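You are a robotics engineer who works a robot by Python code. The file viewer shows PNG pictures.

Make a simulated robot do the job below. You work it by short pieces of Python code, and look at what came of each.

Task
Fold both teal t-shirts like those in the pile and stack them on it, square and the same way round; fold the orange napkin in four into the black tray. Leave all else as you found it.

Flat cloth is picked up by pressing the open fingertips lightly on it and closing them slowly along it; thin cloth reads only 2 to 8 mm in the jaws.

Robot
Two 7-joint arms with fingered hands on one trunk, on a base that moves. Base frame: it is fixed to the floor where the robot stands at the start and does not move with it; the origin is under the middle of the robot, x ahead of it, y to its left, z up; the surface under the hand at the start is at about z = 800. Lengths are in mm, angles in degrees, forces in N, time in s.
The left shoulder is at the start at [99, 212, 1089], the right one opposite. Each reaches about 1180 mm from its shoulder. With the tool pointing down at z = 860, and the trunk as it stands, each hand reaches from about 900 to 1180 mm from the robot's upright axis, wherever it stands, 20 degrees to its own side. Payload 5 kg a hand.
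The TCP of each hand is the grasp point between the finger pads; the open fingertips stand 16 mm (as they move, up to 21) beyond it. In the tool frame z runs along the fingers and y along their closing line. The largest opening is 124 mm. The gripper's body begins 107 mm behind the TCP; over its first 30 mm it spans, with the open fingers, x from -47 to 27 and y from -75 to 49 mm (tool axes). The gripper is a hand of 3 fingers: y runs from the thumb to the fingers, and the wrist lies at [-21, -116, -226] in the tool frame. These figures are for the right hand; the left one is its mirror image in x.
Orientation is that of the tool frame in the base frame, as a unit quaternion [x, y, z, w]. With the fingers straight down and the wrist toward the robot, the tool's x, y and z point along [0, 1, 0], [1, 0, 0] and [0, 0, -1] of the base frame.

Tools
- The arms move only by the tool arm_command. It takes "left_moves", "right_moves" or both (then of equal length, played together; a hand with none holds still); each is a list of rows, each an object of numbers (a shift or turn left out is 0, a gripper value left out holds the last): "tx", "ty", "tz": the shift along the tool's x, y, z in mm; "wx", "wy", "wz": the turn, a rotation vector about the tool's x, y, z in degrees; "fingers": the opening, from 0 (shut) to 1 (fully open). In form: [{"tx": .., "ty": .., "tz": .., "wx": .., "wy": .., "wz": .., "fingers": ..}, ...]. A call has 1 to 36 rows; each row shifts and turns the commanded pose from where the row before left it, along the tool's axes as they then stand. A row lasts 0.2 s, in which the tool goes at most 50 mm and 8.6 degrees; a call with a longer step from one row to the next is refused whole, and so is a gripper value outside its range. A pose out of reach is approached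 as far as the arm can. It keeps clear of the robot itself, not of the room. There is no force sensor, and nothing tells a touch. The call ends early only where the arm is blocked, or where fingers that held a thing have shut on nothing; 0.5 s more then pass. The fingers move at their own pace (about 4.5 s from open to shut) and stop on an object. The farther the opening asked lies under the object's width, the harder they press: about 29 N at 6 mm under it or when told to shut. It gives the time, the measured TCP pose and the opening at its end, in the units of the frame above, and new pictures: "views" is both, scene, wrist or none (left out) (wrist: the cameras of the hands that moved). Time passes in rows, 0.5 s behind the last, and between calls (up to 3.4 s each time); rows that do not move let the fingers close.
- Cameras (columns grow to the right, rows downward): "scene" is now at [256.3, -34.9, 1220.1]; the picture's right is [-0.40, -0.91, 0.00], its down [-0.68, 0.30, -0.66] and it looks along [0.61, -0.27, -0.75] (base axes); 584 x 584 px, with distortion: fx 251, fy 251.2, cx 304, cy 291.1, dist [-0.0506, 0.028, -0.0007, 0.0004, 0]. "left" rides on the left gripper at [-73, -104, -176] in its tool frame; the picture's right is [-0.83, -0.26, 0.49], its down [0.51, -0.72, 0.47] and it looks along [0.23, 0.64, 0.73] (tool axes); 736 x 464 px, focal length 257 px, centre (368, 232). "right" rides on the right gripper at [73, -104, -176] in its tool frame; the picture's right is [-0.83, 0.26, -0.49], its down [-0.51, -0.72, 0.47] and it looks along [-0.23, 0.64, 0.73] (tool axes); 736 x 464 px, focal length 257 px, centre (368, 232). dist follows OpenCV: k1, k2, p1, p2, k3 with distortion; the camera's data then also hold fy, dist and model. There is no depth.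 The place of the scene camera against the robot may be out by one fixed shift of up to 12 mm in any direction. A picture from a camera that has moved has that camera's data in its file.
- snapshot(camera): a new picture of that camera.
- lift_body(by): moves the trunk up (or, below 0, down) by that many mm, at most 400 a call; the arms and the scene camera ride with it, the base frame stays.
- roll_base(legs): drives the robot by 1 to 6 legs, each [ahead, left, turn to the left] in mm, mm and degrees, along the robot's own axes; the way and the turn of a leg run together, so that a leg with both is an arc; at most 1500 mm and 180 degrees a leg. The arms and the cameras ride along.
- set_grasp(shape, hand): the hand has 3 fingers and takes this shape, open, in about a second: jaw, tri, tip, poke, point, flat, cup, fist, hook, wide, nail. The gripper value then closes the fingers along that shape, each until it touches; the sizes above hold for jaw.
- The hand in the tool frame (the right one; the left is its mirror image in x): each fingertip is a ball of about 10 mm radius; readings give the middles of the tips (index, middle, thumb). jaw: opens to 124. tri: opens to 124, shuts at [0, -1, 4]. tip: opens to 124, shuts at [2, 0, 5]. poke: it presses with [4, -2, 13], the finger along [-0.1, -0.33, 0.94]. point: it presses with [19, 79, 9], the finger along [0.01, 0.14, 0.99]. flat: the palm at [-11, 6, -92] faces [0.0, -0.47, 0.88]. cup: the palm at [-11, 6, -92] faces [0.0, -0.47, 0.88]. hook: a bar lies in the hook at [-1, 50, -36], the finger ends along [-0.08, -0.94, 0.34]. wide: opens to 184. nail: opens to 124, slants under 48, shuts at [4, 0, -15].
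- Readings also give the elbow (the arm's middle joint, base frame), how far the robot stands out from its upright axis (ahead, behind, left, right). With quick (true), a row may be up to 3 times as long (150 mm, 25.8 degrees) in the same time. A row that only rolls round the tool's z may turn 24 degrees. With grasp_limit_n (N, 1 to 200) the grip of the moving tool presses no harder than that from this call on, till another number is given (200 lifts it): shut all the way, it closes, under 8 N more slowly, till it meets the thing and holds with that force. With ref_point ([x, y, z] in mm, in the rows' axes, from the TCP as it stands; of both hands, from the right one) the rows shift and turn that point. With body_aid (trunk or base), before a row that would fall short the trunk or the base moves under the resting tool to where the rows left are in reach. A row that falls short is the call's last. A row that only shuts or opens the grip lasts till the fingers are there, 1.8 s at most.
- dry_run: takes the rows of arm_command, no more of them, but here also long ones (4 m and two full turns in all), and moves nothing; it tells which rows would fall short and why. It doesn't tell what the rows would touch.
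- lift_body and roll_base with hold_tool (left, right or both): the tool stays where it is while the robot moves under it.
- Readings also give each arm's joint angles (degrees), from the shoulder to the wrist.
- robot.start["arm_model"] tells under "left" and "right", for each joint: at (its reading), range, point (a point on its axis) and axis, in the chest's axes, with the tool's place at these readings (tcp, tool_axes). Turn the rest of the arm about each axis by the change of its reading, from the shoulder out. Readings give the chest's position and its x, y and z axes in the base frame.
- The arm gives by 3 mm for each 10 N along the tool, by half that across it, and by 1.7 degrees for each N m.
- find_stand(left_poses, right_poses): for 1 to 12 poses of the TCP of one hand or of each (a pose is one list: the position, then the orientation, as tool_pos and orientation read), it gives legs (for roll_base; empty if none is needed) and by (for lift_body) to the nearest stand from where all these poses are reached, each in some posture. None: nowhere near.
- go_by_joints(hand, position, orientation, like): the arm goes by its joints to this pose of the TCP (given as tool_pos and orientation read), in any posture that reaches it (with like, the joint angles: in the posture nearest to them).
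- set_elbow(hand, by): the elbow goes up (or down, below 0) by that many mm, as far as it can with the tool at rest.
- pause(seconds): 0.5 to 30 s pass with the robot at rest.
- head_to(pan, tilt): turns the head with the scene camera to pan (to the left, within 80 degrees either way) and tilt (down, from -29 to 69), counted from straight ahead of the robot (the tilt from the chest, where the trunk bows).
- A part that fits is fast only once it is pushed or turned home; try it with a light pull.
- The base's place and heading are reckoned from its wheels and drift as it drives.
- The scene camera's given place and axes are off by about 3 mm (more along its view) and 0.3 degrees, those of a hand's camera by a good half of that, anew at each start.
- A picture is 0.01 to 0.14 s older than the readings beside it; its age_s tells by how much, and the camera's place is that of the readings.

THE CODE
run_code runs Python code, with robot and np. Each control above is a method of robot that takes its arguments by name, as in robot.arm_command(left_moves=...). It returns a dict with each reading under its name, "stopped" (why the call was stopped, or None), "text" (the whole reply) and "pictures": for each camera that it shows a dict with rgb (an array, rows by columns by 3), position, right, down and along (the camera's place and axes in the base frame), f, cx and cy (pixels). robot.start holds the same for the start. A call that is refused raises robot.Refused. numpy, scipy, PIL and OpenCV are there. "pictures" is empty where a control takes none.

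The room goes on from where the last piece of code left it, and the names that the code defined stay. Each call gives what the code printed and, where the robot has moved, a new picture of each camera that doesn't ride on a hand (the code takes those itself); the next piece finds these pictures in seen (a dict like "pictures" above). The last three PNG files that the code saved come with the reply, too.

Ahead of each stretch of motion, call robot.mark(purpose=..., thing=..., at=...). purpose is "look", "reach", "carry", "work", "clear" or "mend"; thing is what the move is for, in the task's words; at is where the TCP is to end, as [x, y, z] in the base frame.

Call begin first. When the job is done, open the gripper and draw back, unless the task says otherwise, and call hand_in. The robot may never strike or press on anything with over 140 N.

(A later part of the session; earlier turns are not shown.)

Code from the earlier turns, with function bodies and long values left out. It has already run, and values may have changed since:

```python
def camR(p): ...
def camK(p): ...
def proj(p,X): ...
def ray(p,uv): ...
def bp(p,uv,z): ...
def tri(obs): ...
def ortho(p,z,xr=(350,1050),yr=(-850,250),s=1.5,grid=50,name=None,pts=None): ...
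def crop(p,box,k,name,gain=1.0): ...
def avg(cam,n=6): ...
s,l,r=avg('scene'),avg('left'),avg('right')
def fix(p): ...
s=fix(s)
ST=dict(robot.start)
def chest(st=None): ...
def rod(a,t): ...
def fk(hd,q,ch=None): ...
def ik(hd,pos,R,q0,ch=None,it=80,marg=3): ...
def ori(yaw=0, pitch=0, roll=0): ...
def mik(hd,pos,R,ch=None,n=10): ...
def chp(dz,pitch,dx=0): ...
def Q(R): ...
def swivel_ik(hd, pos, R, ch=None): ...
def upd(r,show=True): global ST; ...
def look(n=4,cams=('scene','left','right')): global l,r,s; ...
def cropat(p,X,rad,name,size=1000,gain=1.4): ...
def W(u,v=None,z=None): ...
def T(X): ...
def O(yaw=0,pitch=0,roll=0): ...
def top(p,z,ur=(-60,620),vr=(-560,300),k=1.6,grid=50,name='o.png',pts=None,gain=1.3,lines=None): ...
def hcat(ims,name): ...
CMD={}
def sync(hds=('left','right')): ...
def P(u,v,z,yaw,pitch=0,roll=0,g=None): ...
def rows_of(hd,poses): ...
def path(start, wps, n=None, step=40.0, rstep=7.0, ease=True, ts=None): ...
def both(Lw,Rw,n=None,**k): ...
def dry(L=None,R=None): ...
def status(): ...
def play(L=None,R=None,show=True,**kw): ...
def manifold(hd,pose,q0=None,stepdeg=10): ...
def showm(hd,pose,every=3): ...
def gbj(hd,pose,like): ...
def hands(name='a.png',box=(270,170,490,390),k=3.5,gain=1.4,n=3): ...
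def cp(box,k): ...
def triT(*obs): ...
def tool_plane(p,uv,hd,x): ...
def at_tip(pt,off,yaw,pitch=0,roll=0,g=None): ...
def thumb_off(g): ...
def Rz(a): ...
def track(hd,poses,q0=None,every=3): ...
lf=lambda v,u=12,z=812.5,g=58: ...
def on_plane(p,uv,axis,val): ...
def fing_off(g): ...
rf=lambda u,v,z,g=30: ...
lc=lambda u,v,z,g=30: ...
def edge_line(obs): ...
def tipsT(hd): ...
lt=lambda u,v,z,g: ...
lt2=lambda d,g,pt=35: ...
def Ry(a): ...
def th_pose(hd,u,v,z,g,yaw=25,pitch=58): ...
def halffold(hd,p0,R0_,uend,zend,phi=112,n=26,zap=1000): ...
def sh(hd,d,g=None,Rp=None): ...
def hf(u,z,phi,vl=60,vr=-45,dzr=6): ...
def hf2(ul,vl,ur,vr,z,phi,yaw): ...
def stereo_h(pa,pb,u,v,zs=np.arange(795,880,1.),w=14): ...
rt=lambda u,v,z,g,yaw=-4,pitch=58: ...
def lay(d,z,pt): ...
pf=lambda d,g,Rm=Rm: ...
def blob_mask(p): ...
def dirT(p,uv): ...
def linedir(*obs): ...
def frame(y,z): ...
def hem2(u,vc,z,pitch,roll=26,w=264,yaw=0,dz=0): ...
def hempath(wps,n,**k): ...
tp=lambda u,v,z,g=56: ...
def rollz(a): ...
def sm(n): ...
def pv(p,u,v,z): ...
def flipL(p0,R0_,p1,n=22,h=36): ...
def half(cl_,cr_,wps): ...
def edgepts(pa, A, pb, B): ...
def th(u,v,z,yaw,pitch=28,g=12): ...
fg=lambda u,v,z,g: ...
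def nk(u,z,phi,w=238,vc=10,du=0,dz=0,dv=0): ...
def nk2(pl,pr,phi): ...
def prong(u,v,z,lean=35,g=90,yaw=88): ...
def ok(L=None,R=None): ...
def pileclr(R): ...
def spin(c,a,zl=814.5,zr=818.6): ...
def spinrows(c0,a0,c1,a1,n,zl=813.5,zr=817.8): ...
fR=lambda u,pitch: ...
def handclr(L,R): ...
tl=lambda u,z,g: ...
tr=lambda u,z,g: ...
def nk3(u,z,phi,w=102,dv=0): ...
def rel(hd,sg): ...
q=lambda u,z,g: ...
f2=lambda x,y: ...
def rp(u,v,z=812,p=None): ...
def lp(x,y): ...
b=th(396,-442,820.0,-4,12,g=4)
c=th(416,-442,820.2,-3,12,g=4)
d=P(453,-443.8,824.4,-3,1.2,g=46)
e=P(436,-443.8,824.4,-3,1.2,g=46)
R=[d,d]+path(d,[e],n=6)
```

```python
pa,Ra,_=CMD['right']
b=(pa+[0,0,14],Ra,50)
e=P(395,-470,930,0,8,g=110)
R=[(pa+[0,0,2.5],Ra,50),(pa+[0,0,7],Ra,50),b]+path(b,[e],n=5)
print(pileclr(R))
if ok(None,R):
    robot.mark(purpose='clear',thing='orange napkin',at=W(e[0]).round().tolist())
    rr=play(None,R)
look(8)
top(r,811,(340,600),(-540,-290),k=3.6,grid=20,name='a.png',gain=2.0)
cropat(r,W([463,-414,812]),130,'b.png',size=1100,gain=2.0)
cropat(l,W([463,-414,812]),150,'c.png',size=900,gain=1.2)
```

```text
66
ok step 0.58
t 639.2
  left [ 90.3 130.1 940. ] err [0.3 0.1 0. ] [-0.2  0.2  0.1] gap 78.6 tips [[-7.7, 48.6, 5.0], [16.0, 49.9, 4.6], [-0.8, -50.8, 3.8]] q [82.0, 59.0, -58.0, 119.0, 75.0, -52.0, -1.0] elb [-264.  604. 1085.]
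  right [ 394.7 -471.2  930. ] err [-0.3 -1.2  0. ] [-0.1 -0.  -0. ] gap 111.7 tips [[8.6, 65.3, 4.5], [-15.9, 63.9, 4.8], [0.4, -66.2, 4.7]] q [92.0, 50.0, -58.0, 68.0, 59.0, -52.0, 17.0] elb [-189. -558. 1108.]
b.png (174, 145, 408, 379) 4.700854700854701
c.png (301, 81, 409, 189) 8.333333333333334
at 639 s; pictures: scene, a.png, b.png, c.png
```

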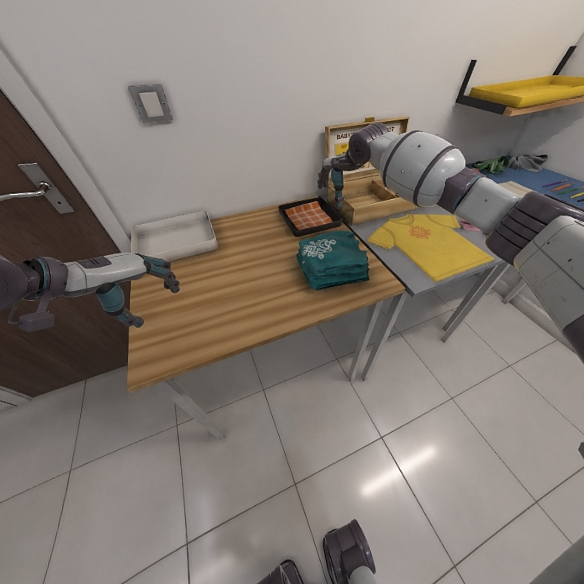

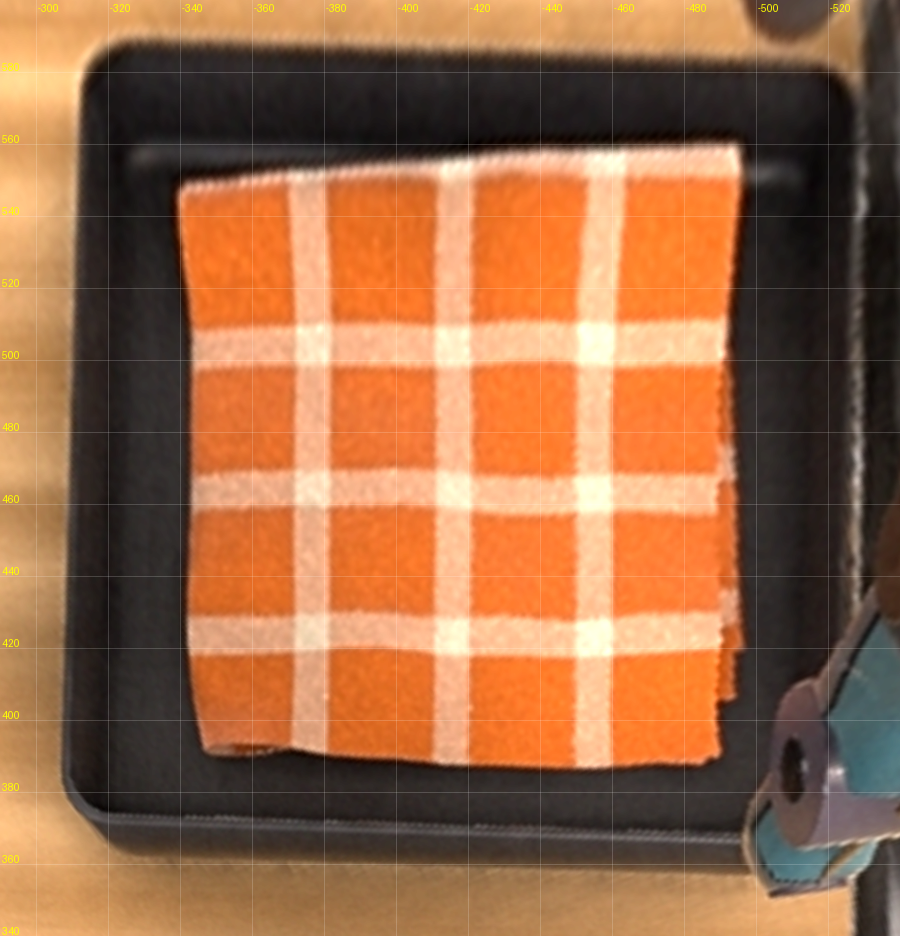

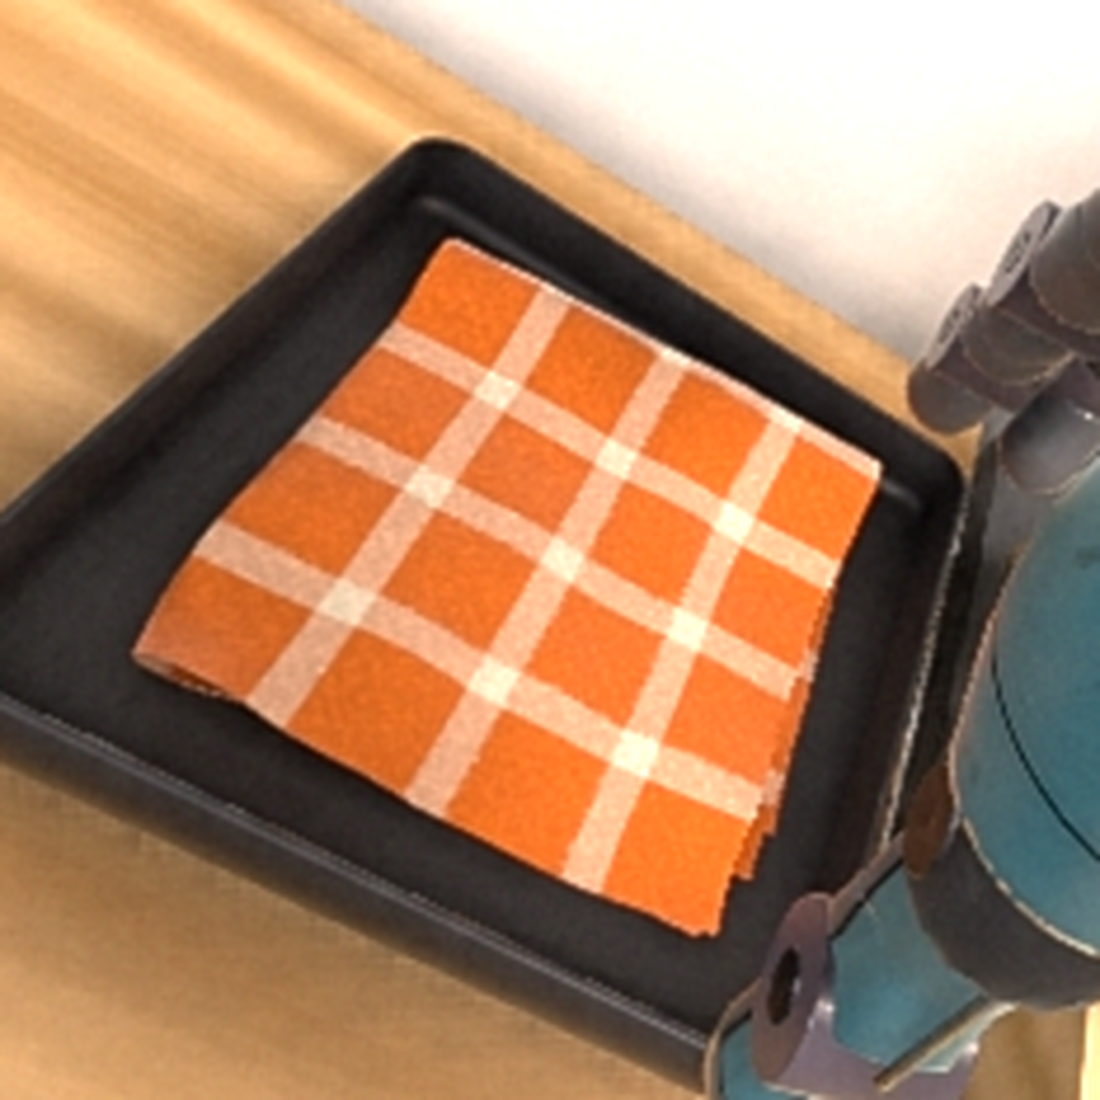

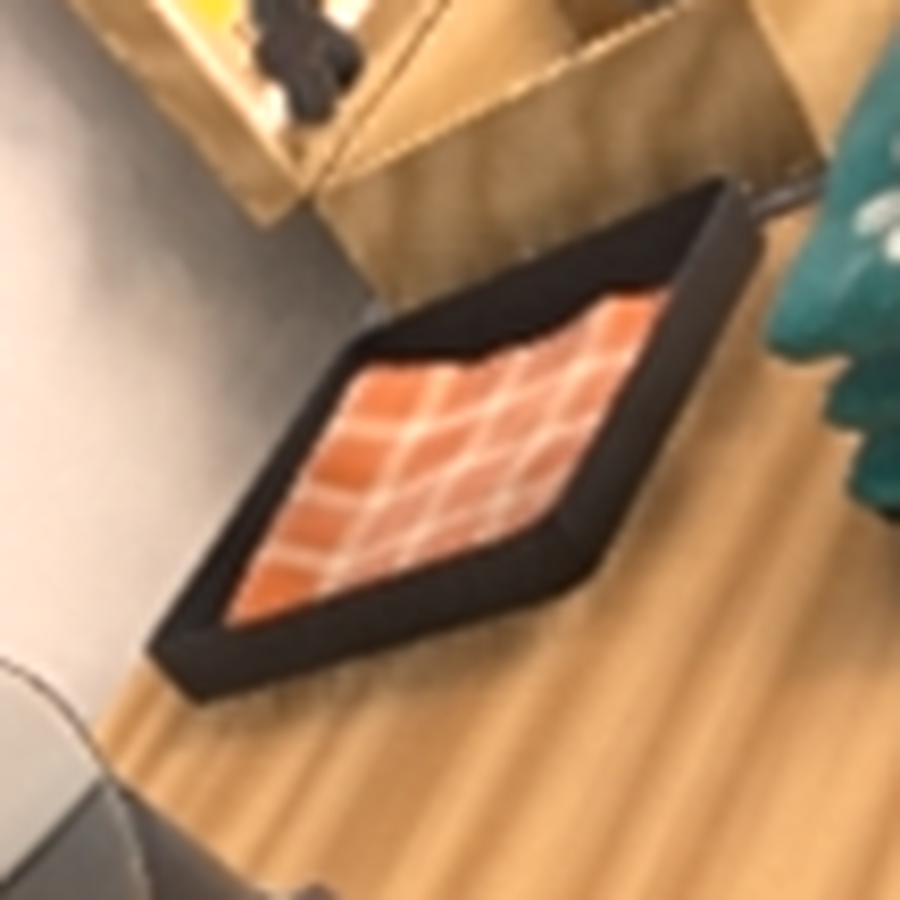

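```python
a=th(392,-455,836,-2,11,g=4); b=th(392,-455,820.0,-2,11,g=4)
R=path(CMD['right'],[a],n=10)+path(a,[b],n=5)+[b]
c=th(407,-457,820.3,-2,11,g=4)
R2=path(b,[c],n=7)
print(pileclr(R+R2))
if ok(None,R+R2):
    robot.mark(purpose='reach',thing='orange napkin',at=W(b[0]).round().tolist())
    rr=play(None,R)
    if not rr['stopped'] and ST['right_finger_gap']<8:
        robot.mark(purpose='work',thing='orange napkin',at=W(c[0]).round().tolist())
        rr=play(None,R2)
look(6)
top(r,811,(340,600),(-540,-290),k=3.6,grid=20,name='a.png',gain=2.0)
crop(r,(170,140,490,444),3.4,'b.png',2.0)
cropat(l,W([463,-414,812]),150,'c.png',size=900,gain=1.2)
```

```text
43
ok step 0.21
t 642.8
  left [ 89.5 130.2 940.2] err [-0.5  0.2  0.2] [-0.2  0.2  0.1] gap 78.6 tips [[-7.7, 48.6, 5.0], [16.0, 49.9, 4.6], [-0.8, -50.8, 3.8]] q [82.0, 59.0, -58.0, 119.0, 75.0, -52.0, -1.0] elb [-264.  603. 1086.]
  right [ 403.6 -455.7  830.4] err [-0.4 -0.3  4. ] [0.2 0.4 0.1] gap 40.0 tips [[8.3, 20.2, 6.1], [-15.2, 12.3, 4.6], [-1.1, -50.0, 4.7]] q [86.0, 47.0, -59.0, 65.0, 52.0, -42.0, 22.0] elb [-188. -539. 1064.]
c.png (301, 81, 409, 189) 8.333333333333334
at 644 s; pictures: scene, a.png, b.png, c.png
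```

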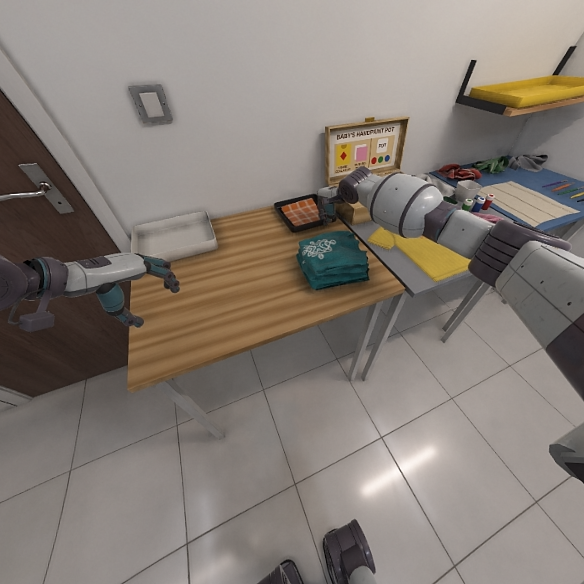

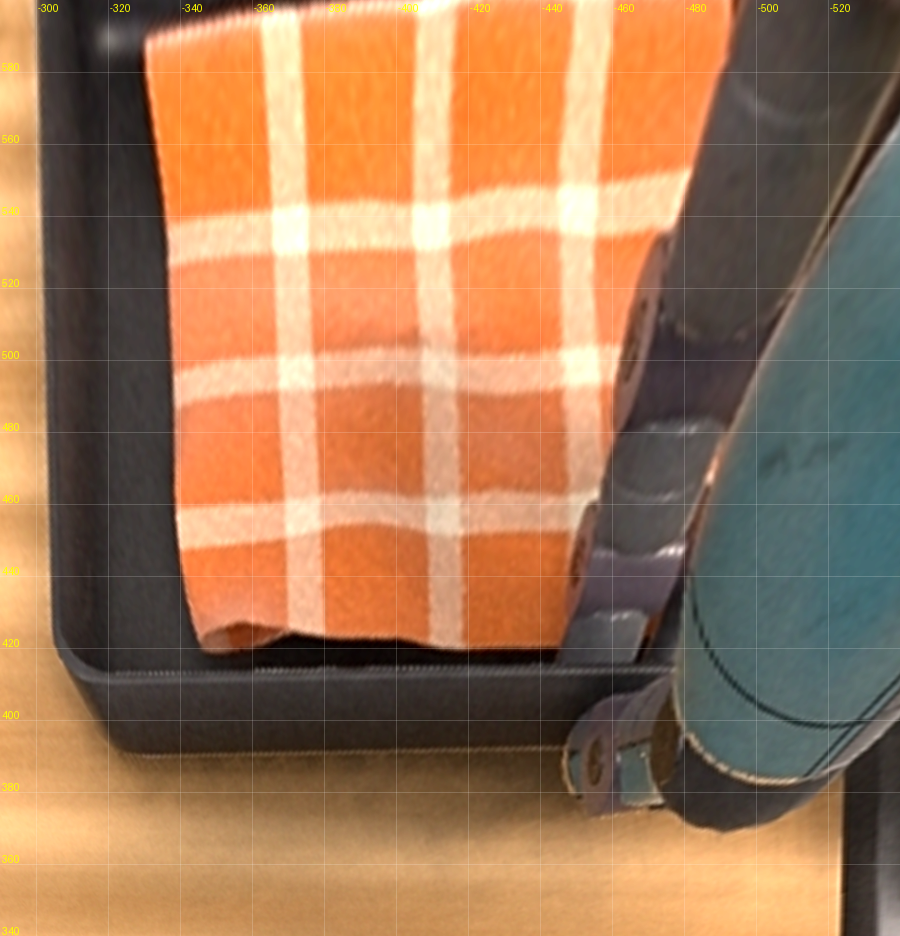

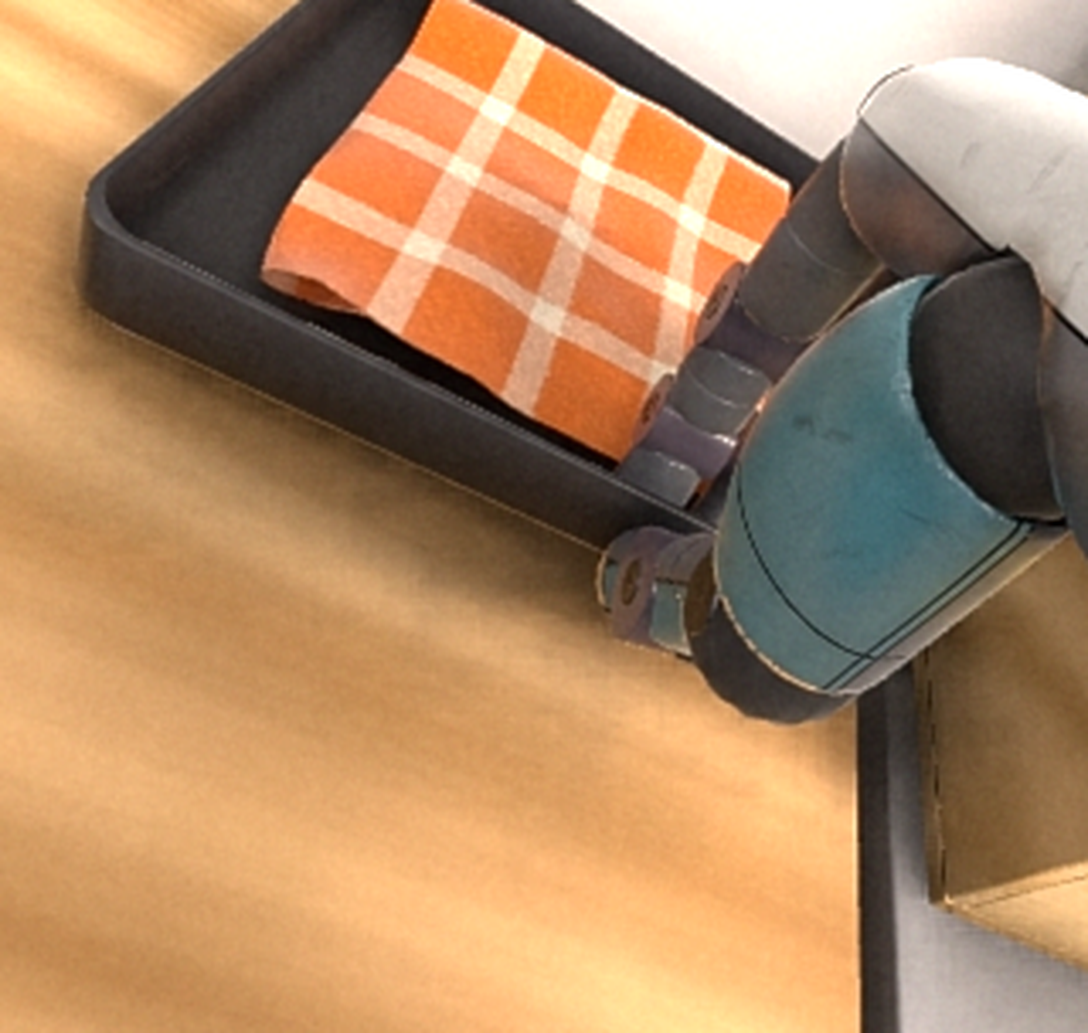

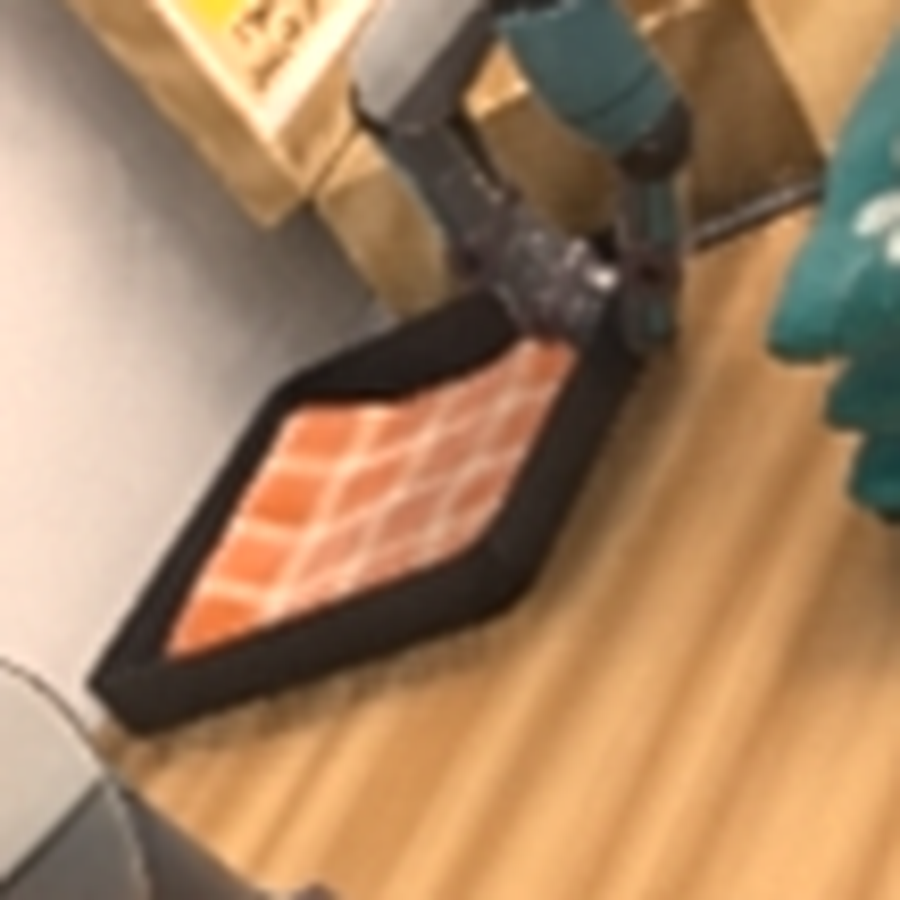

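```python
rr=robot.snapshot(camera='right'); print([k for k in rr.keys()])
print(rr['text'][:1500])
look(8)
top(r,801,(340,640),(-540,-280),k=3.2,grid=20,name='a.png',gain=2.0)
top(s,801,(340,640),(-560,-280),k=3.2,grid=20,name='b.png',gain=1.5)
crop(r,(300,220,440,360),7,'c.png',2.6)
```

```text
['stopped', 'text', 'taken', 'pictures']
taken
at 644 s; pictures: a.png, b.png, c.png
```

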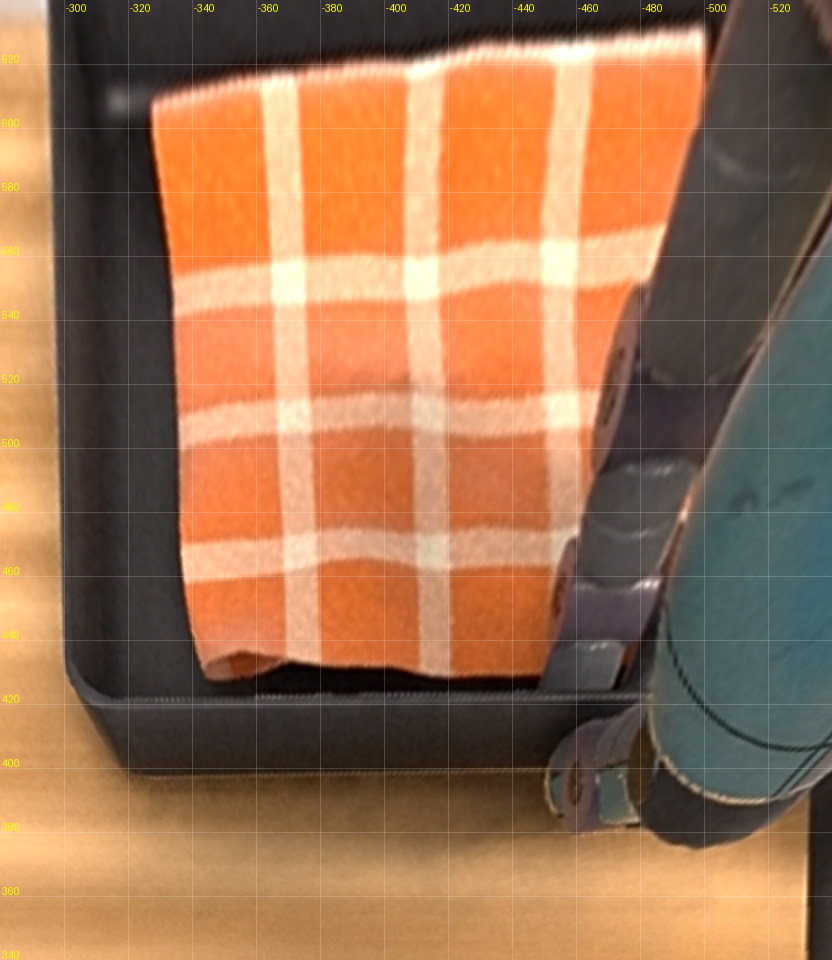

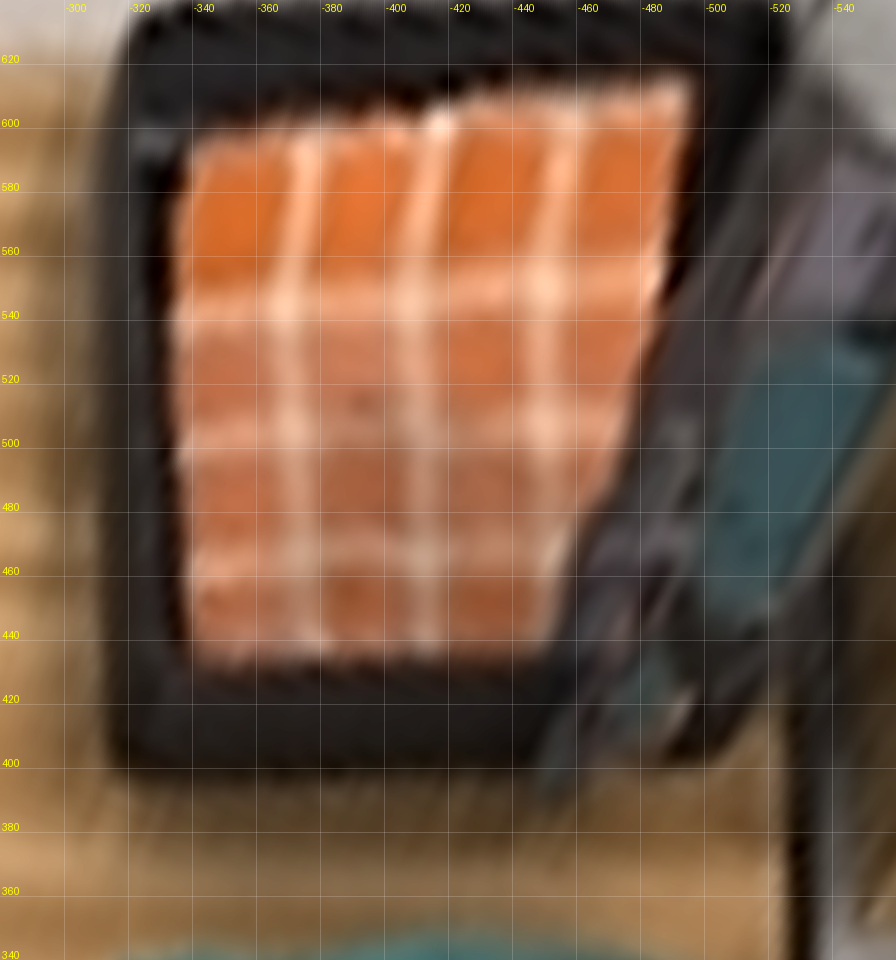

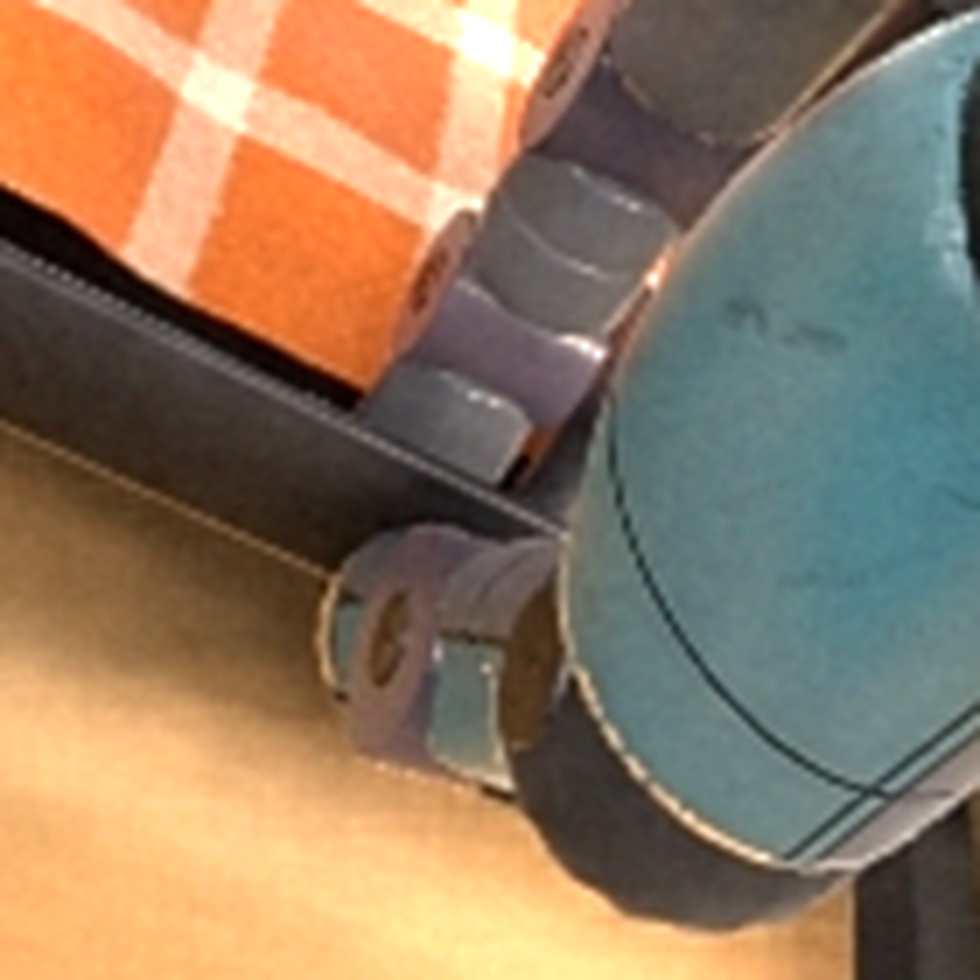

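```python
crop(r,(170,90,450,370),4,'a.png',2.2)
cropat(l,W([490,-414,812]),150,'b.png',size=1080,gain=1.3)
cropat(s,W([490,-414,812]),170,'c.png',size=1080,gain=1.5)
print(T(r['position']),T(l['position']),T(s['position']))
```

```text
b.png (296, 84, 402, 190) 10.18867924528302
c.png (259, 165, 353, 259) 11.48936170212766
[ 270.37550744 -379.3071776   979.9       ] [ -45.623351    197.46065391 1096.1       ] [-354.79896619  -31.86653191 1366.89122374]
at 644 s; pictures: a.png, b.png, c.png
```

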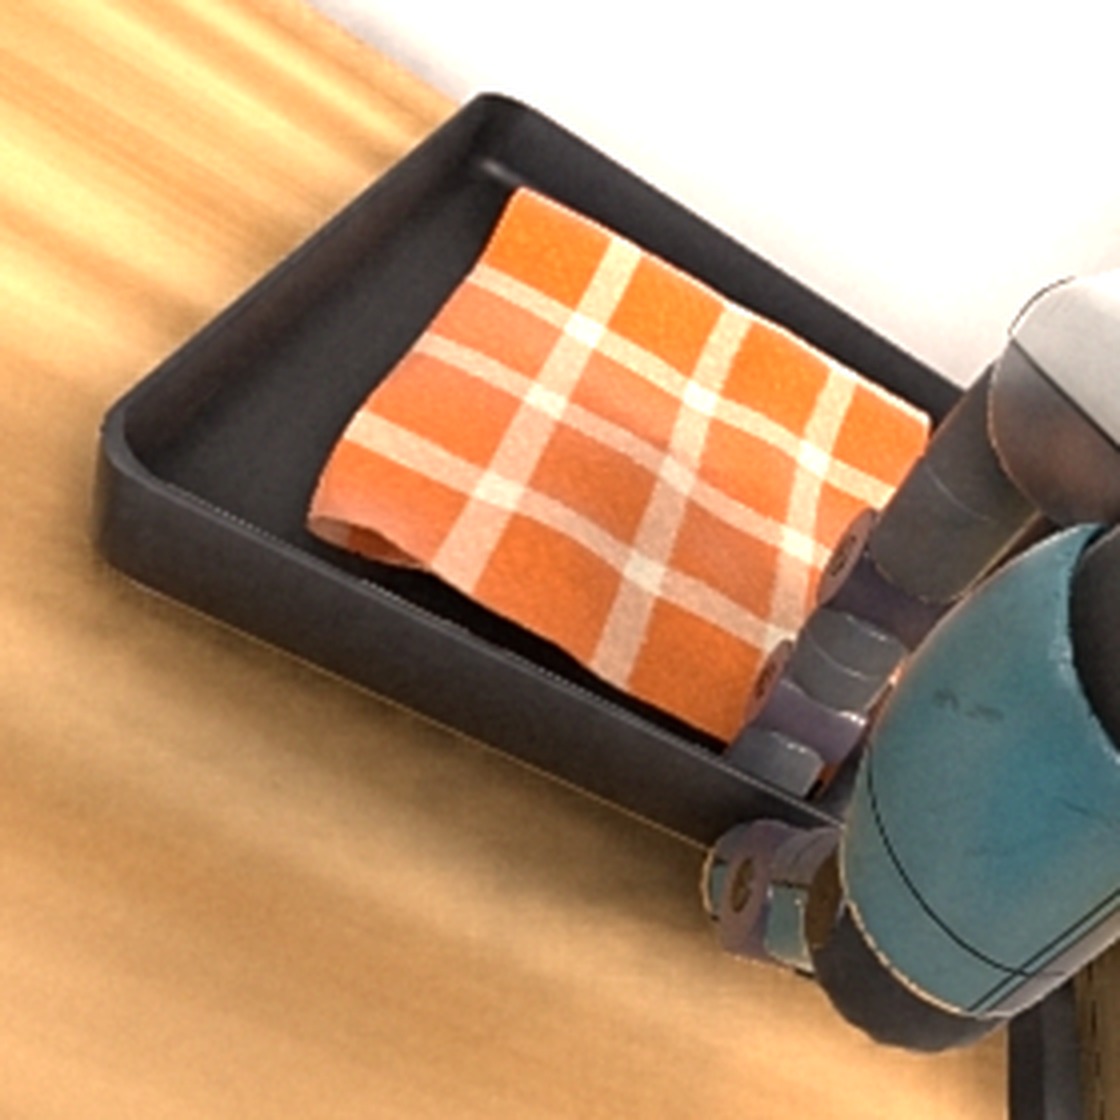

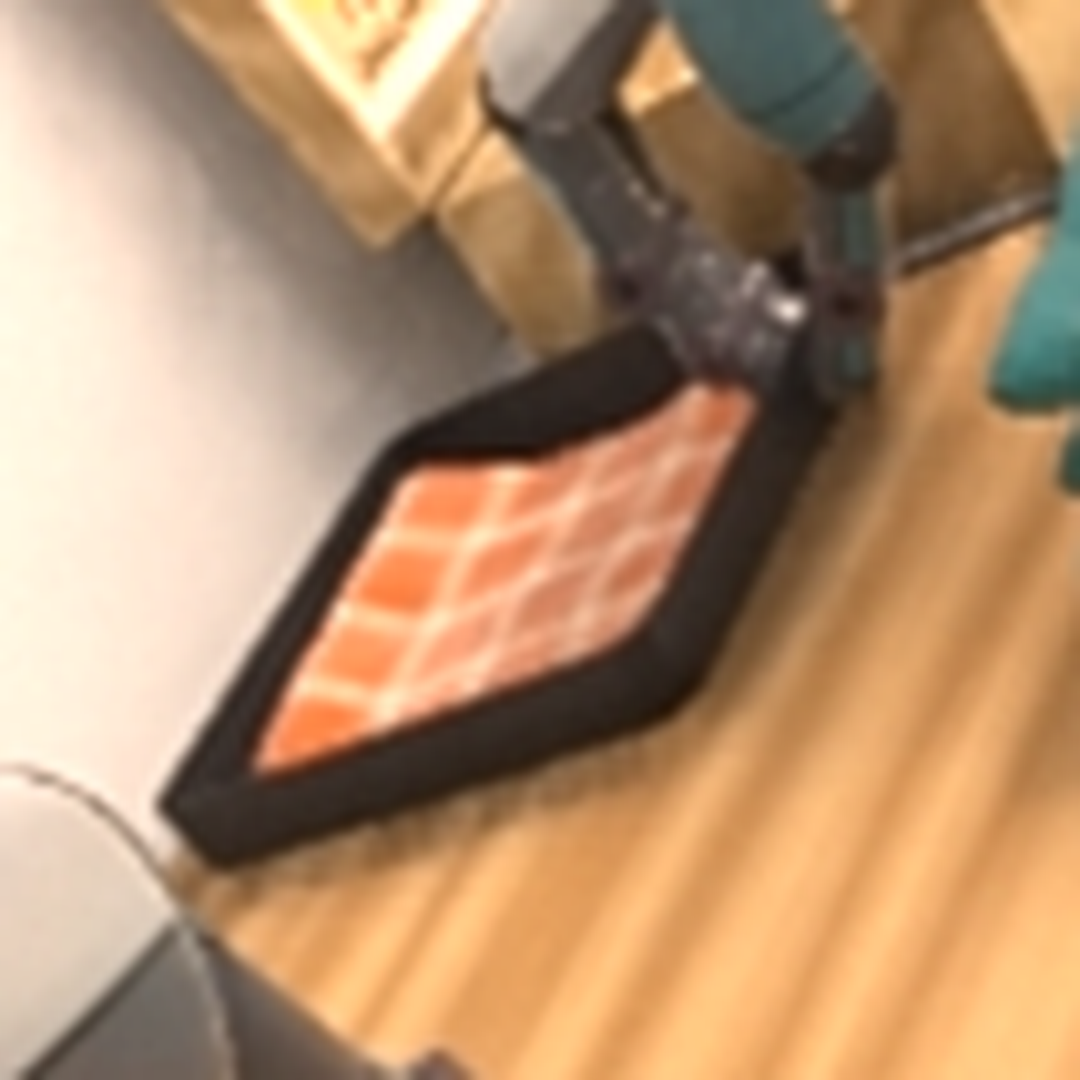

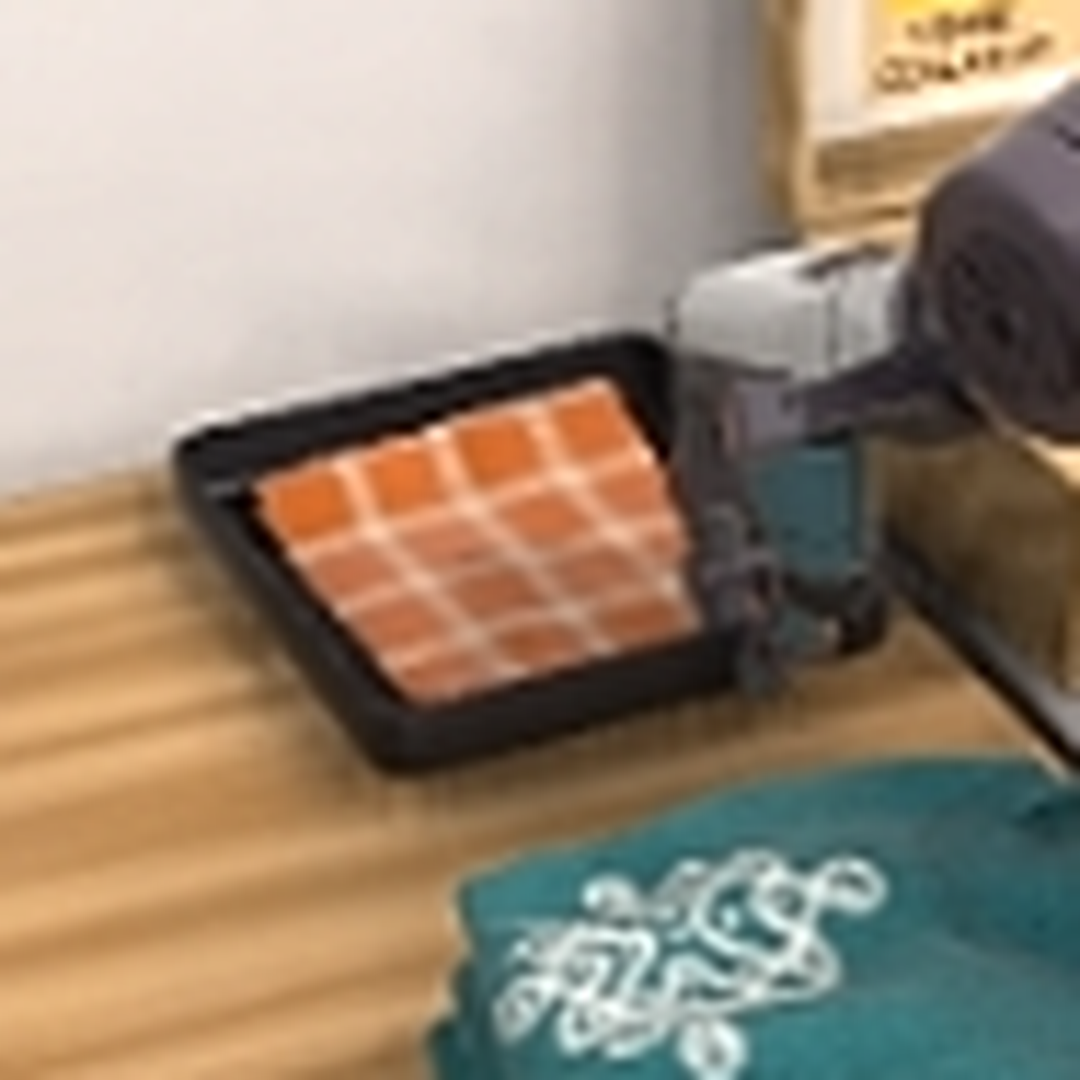

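```python
A=lambda x,y:np.array([170+x/4,90+y/4]); B=lambda x,y:np.array([296+x/10.1887,84+y/10.1887]); C=lambda x,y:np.array([259+x/11.489,165+y/11.489])
print('far-left rim',triT((r,A(486,93)),(l,B(163,800))),triT((r,A(486,93)),(s,C(175,442))))
print('near-left rim',triT((r,A(102,445)),(l,B(660,632))),triT((r,A(102,445)),(s,C(400,718))))
print('near-left bottom',triT((r,A(104,560)),(l,B(692,700))),triT((r,A(104,560)),(s,C(390,772))))
print('napkin far-left',triT((r,A(520,188)),(l,B(255,768))))
print('cross',triT((r,A(583,330)),(l,B(385,705))), triT((r,A(643,577)),(l,B(615,552))))
print('bottom edge pts on 801', on_plane(r,A(130,580),2,801),on_plane(r,A(700,843),2,801))
print('rim pts on 825', on_plane(r,A(180,497),2,825),on_plane(r,A(720,757),2,825))
print('rim far on 825', on_plane(r,A(520,100),2,825),on_plane(r,A(950,376),2,825))
```

```text
far-left rim (array([ 585.2, -311.4,  830.1]), [2.2, 0.9]) (array([ 587.1, -310.4,  829.2]), [2.2, 0.7])
near-left rim (array([ 394.2, -318.4,  826.2]), [8.2, 2.0]) (array([ 395.4, -318.6,  827.3]), [5.9, 1.1])
near-left bottom (array([ 397.5, -321.4,  800.4]), [1.8, 0.5]) (array([ 401.6, -319.5,  797.6]), [0.7, 0.2])
napkin far-left (array([ 568.7, -334. ,  818.1]), [2.2, 0.8])
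cross (array([ 543.7, -370.9,  803.6]), [1.4, 0.5]) (array([ 467.4, -415.8,  800.7]), [1.0, 0.3])
bottom edge pts on 801 [ 397.1 -326.7  801. ] [ 400.  -448.4  801. ]
rim pts on 825 [ 399.8 -330.1  825. ] [ 403.4 -438.9  825. ]
rim far on 825 [ 612.  -316.2  825. ] [ 619.9 -492.7  825. ]
at 644 s; pictures: none, as the robot has not moved
```

```python
pa,Ra,_=CMD['right']; print(pa)
e=P(pa[0]-39,pa[1],pa[2],-4.8,9.0,g=4)
R=path(CMD['right'],[e],n=10)
print(pileclr(R))
if ok(None,R):
    robot.mark(purpose='mend',thing='black tray',at=W(e[0]).round().tolist())
    rr=play(None,R)
look(6)
top(r,811,(340,600),(-540,-290),k=3.6,grid=20,name='a.png',gain=2.0)
crop(r,(170,90,450,370),4,'b.png',2.2)
cropat(l,W([463,-414,812]),150,'c.png',size=900,gain=1.2)
```

```text
[ 403.9906086  -455.41872128  826.40702567]
21
ok step 0.09
STOPPED stopped in row 10 (right hand): the held thing left the tool; the commanded pose is now the measured one
  left [ 90.  130.  940.1] err [ 0.  -0.   0.1] [-0.2  0.2  0.1] gap 78.6 tips [[-7.7, 48.6, 5.0], [16.0, 49.9, 4.6], [-0.8, -50.8, 3.8]] q [82.0, 59.0, -58.0, 119.0, 75.0, -52.0, -1.0] elb [-264.  603. 1086.]
  right [ 366.7 -456.3  826.8] err [ 1.7 -0.9  0.4] [-0.  -0.5  0.1] gap 4.1 tips [[8.5, 11.8, 5.1], [-15.2, 12.3, 4.6], [0.1, -11.8, 3.0]] q [83.0, 51.0, -58.0, 73.0, 46.0, -46.0, 31.0] elb [-217. -563. 1061.]
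c.png (301, 81, 409, 189) 8.333333333333334
at 646 s; pictures: scene, a.png, b.png, c.png
```

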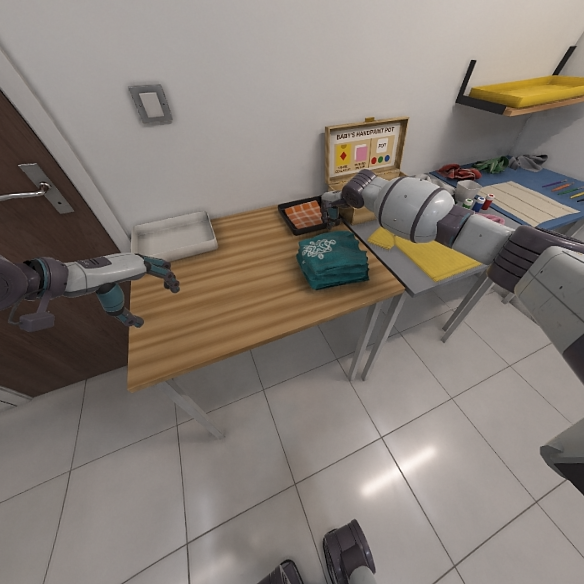

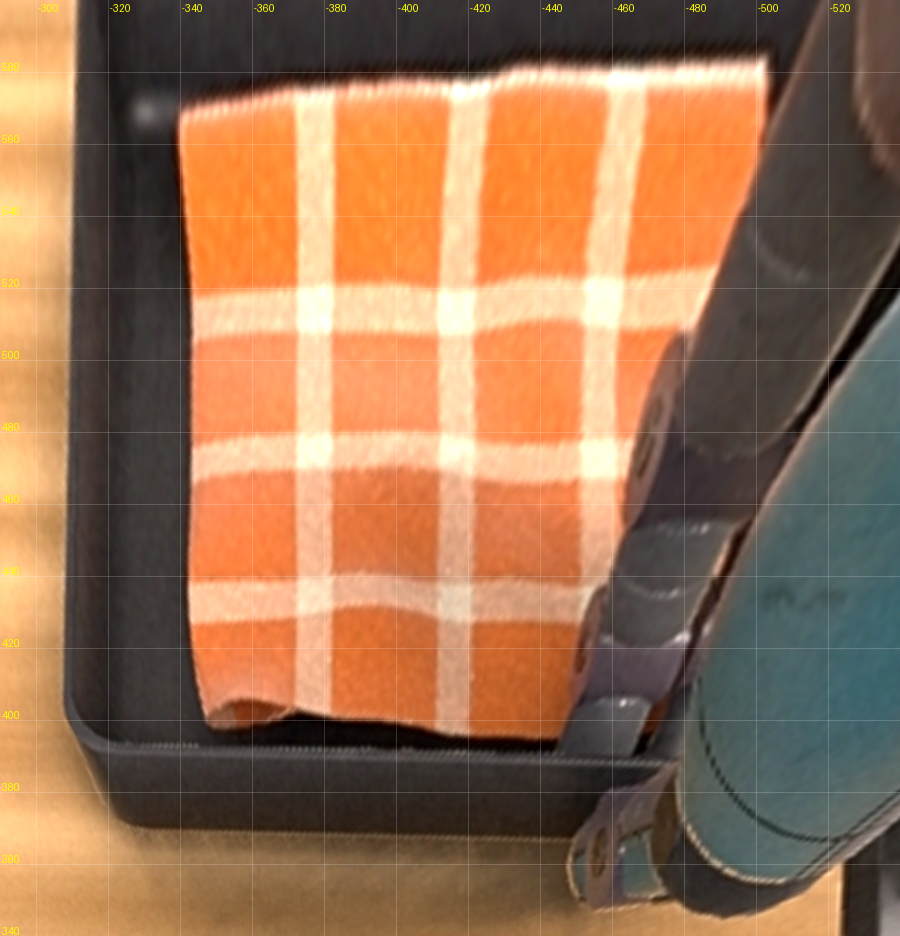

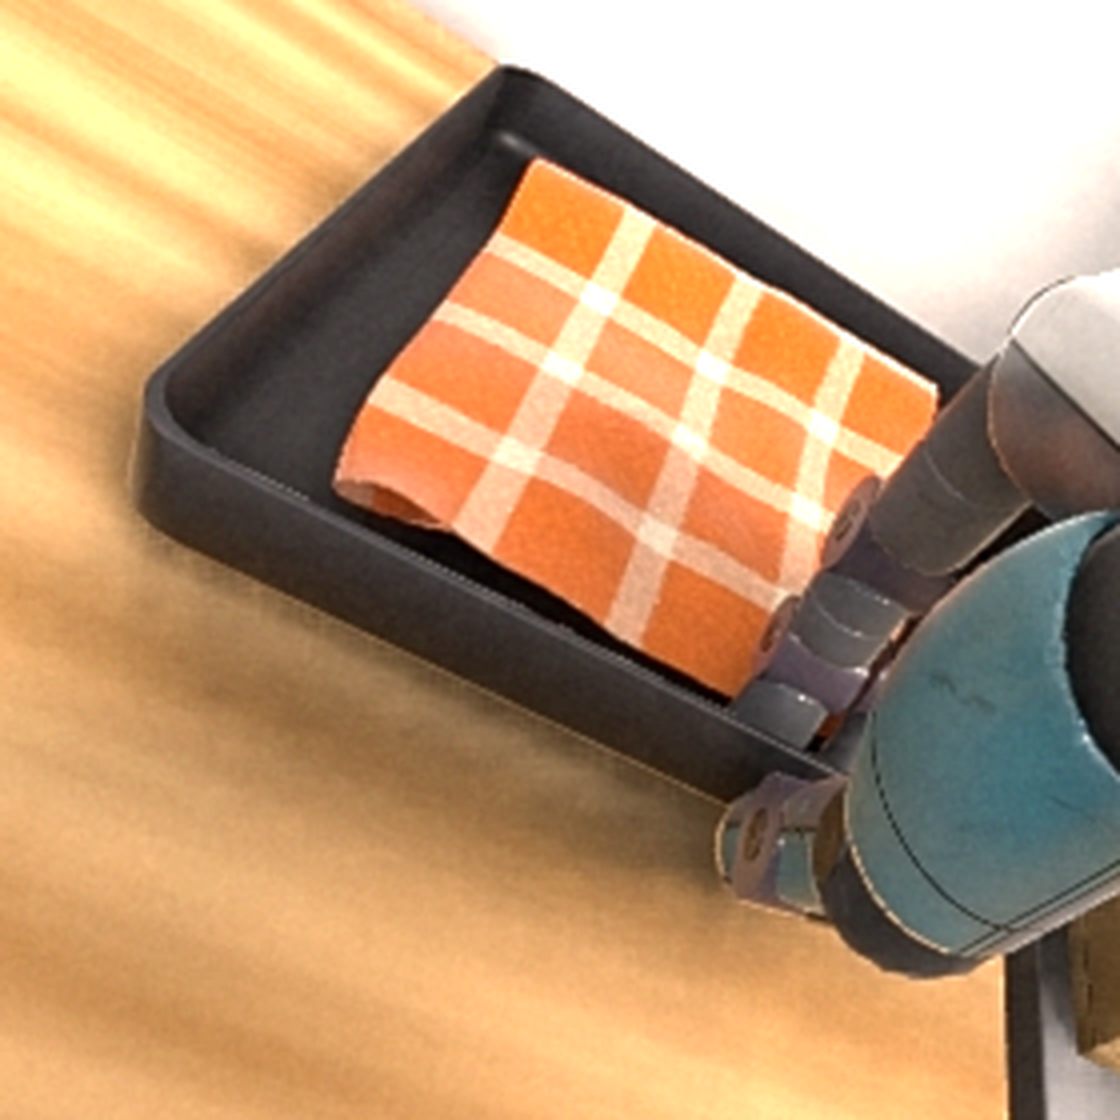

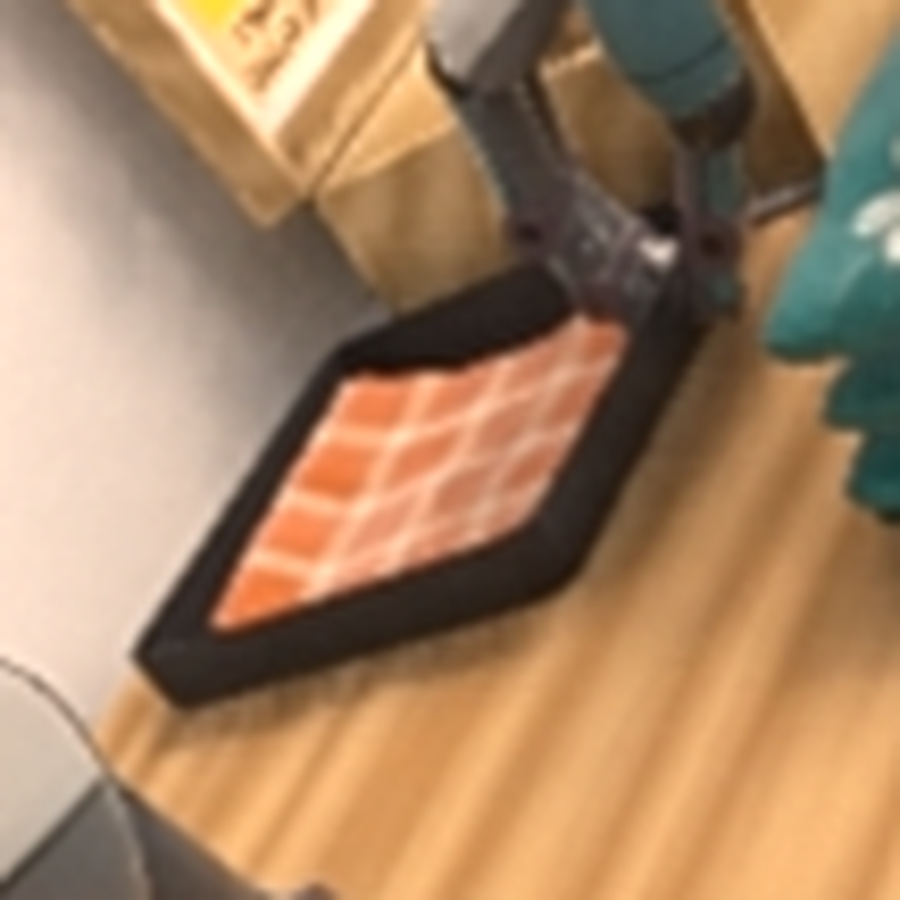

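```python
pa,Ra,_=CMD['right']
e=P(pa[0]-11,pa[1],826.6,-4.8,6.5,g=4)
R=path(CMD['right'],[e],n=5)
print(pileclr(R))
if pileclr(R)>12 and ok(None,R):
    robot.mark(purpose='mend',thing='black tray',at=W(e[0]).round().tolist())
    rr=play(None,R)
look(6)
top(r,811,(340,600),(-540,-290),k=3.6,grid=20,name='a.png',gain=2.0)
crop(r,(170,90,450,370),4,'b.png',2.2)
cropat(l,W([463,-414,812]),150,'c.png',size=900,gain=1.2)
```

```text
17
ok step 0.1
t 647.3
  left [ 90.1 129.9 940.1] err [ 0.1 -0.1  0.1] [-0.2  0.2  0.1] gap 78.6 tips [[-7.7, 48.6, 5.0], [16.0, 49.9, 4.6], [-0.8, -50.8, 3.8]] q [82.0, 59.0, -58.0, 119.0, 75.0, -52.0, -1.0] elb [-264.  603. 1086.]
  right [ 356.3 -455.8  826.8] err [0.5 0.5 0.2] [ 0.2 -0.   0.2] gap 4.1 tips [[8.5, 11.8, 5.1], [-15.2, 12.3, 4.6], [-0.2, -13.5, 3.3]] q [84.0, 51.0, -58.0, 74.0, 49.0, -48.0, 30.0] elb [-217. -565. 1065.]
c.png (301, 81, 409, 189) 8.333333333333334
at 647 s; pictures: scene, a.png, b.png, c.png
```

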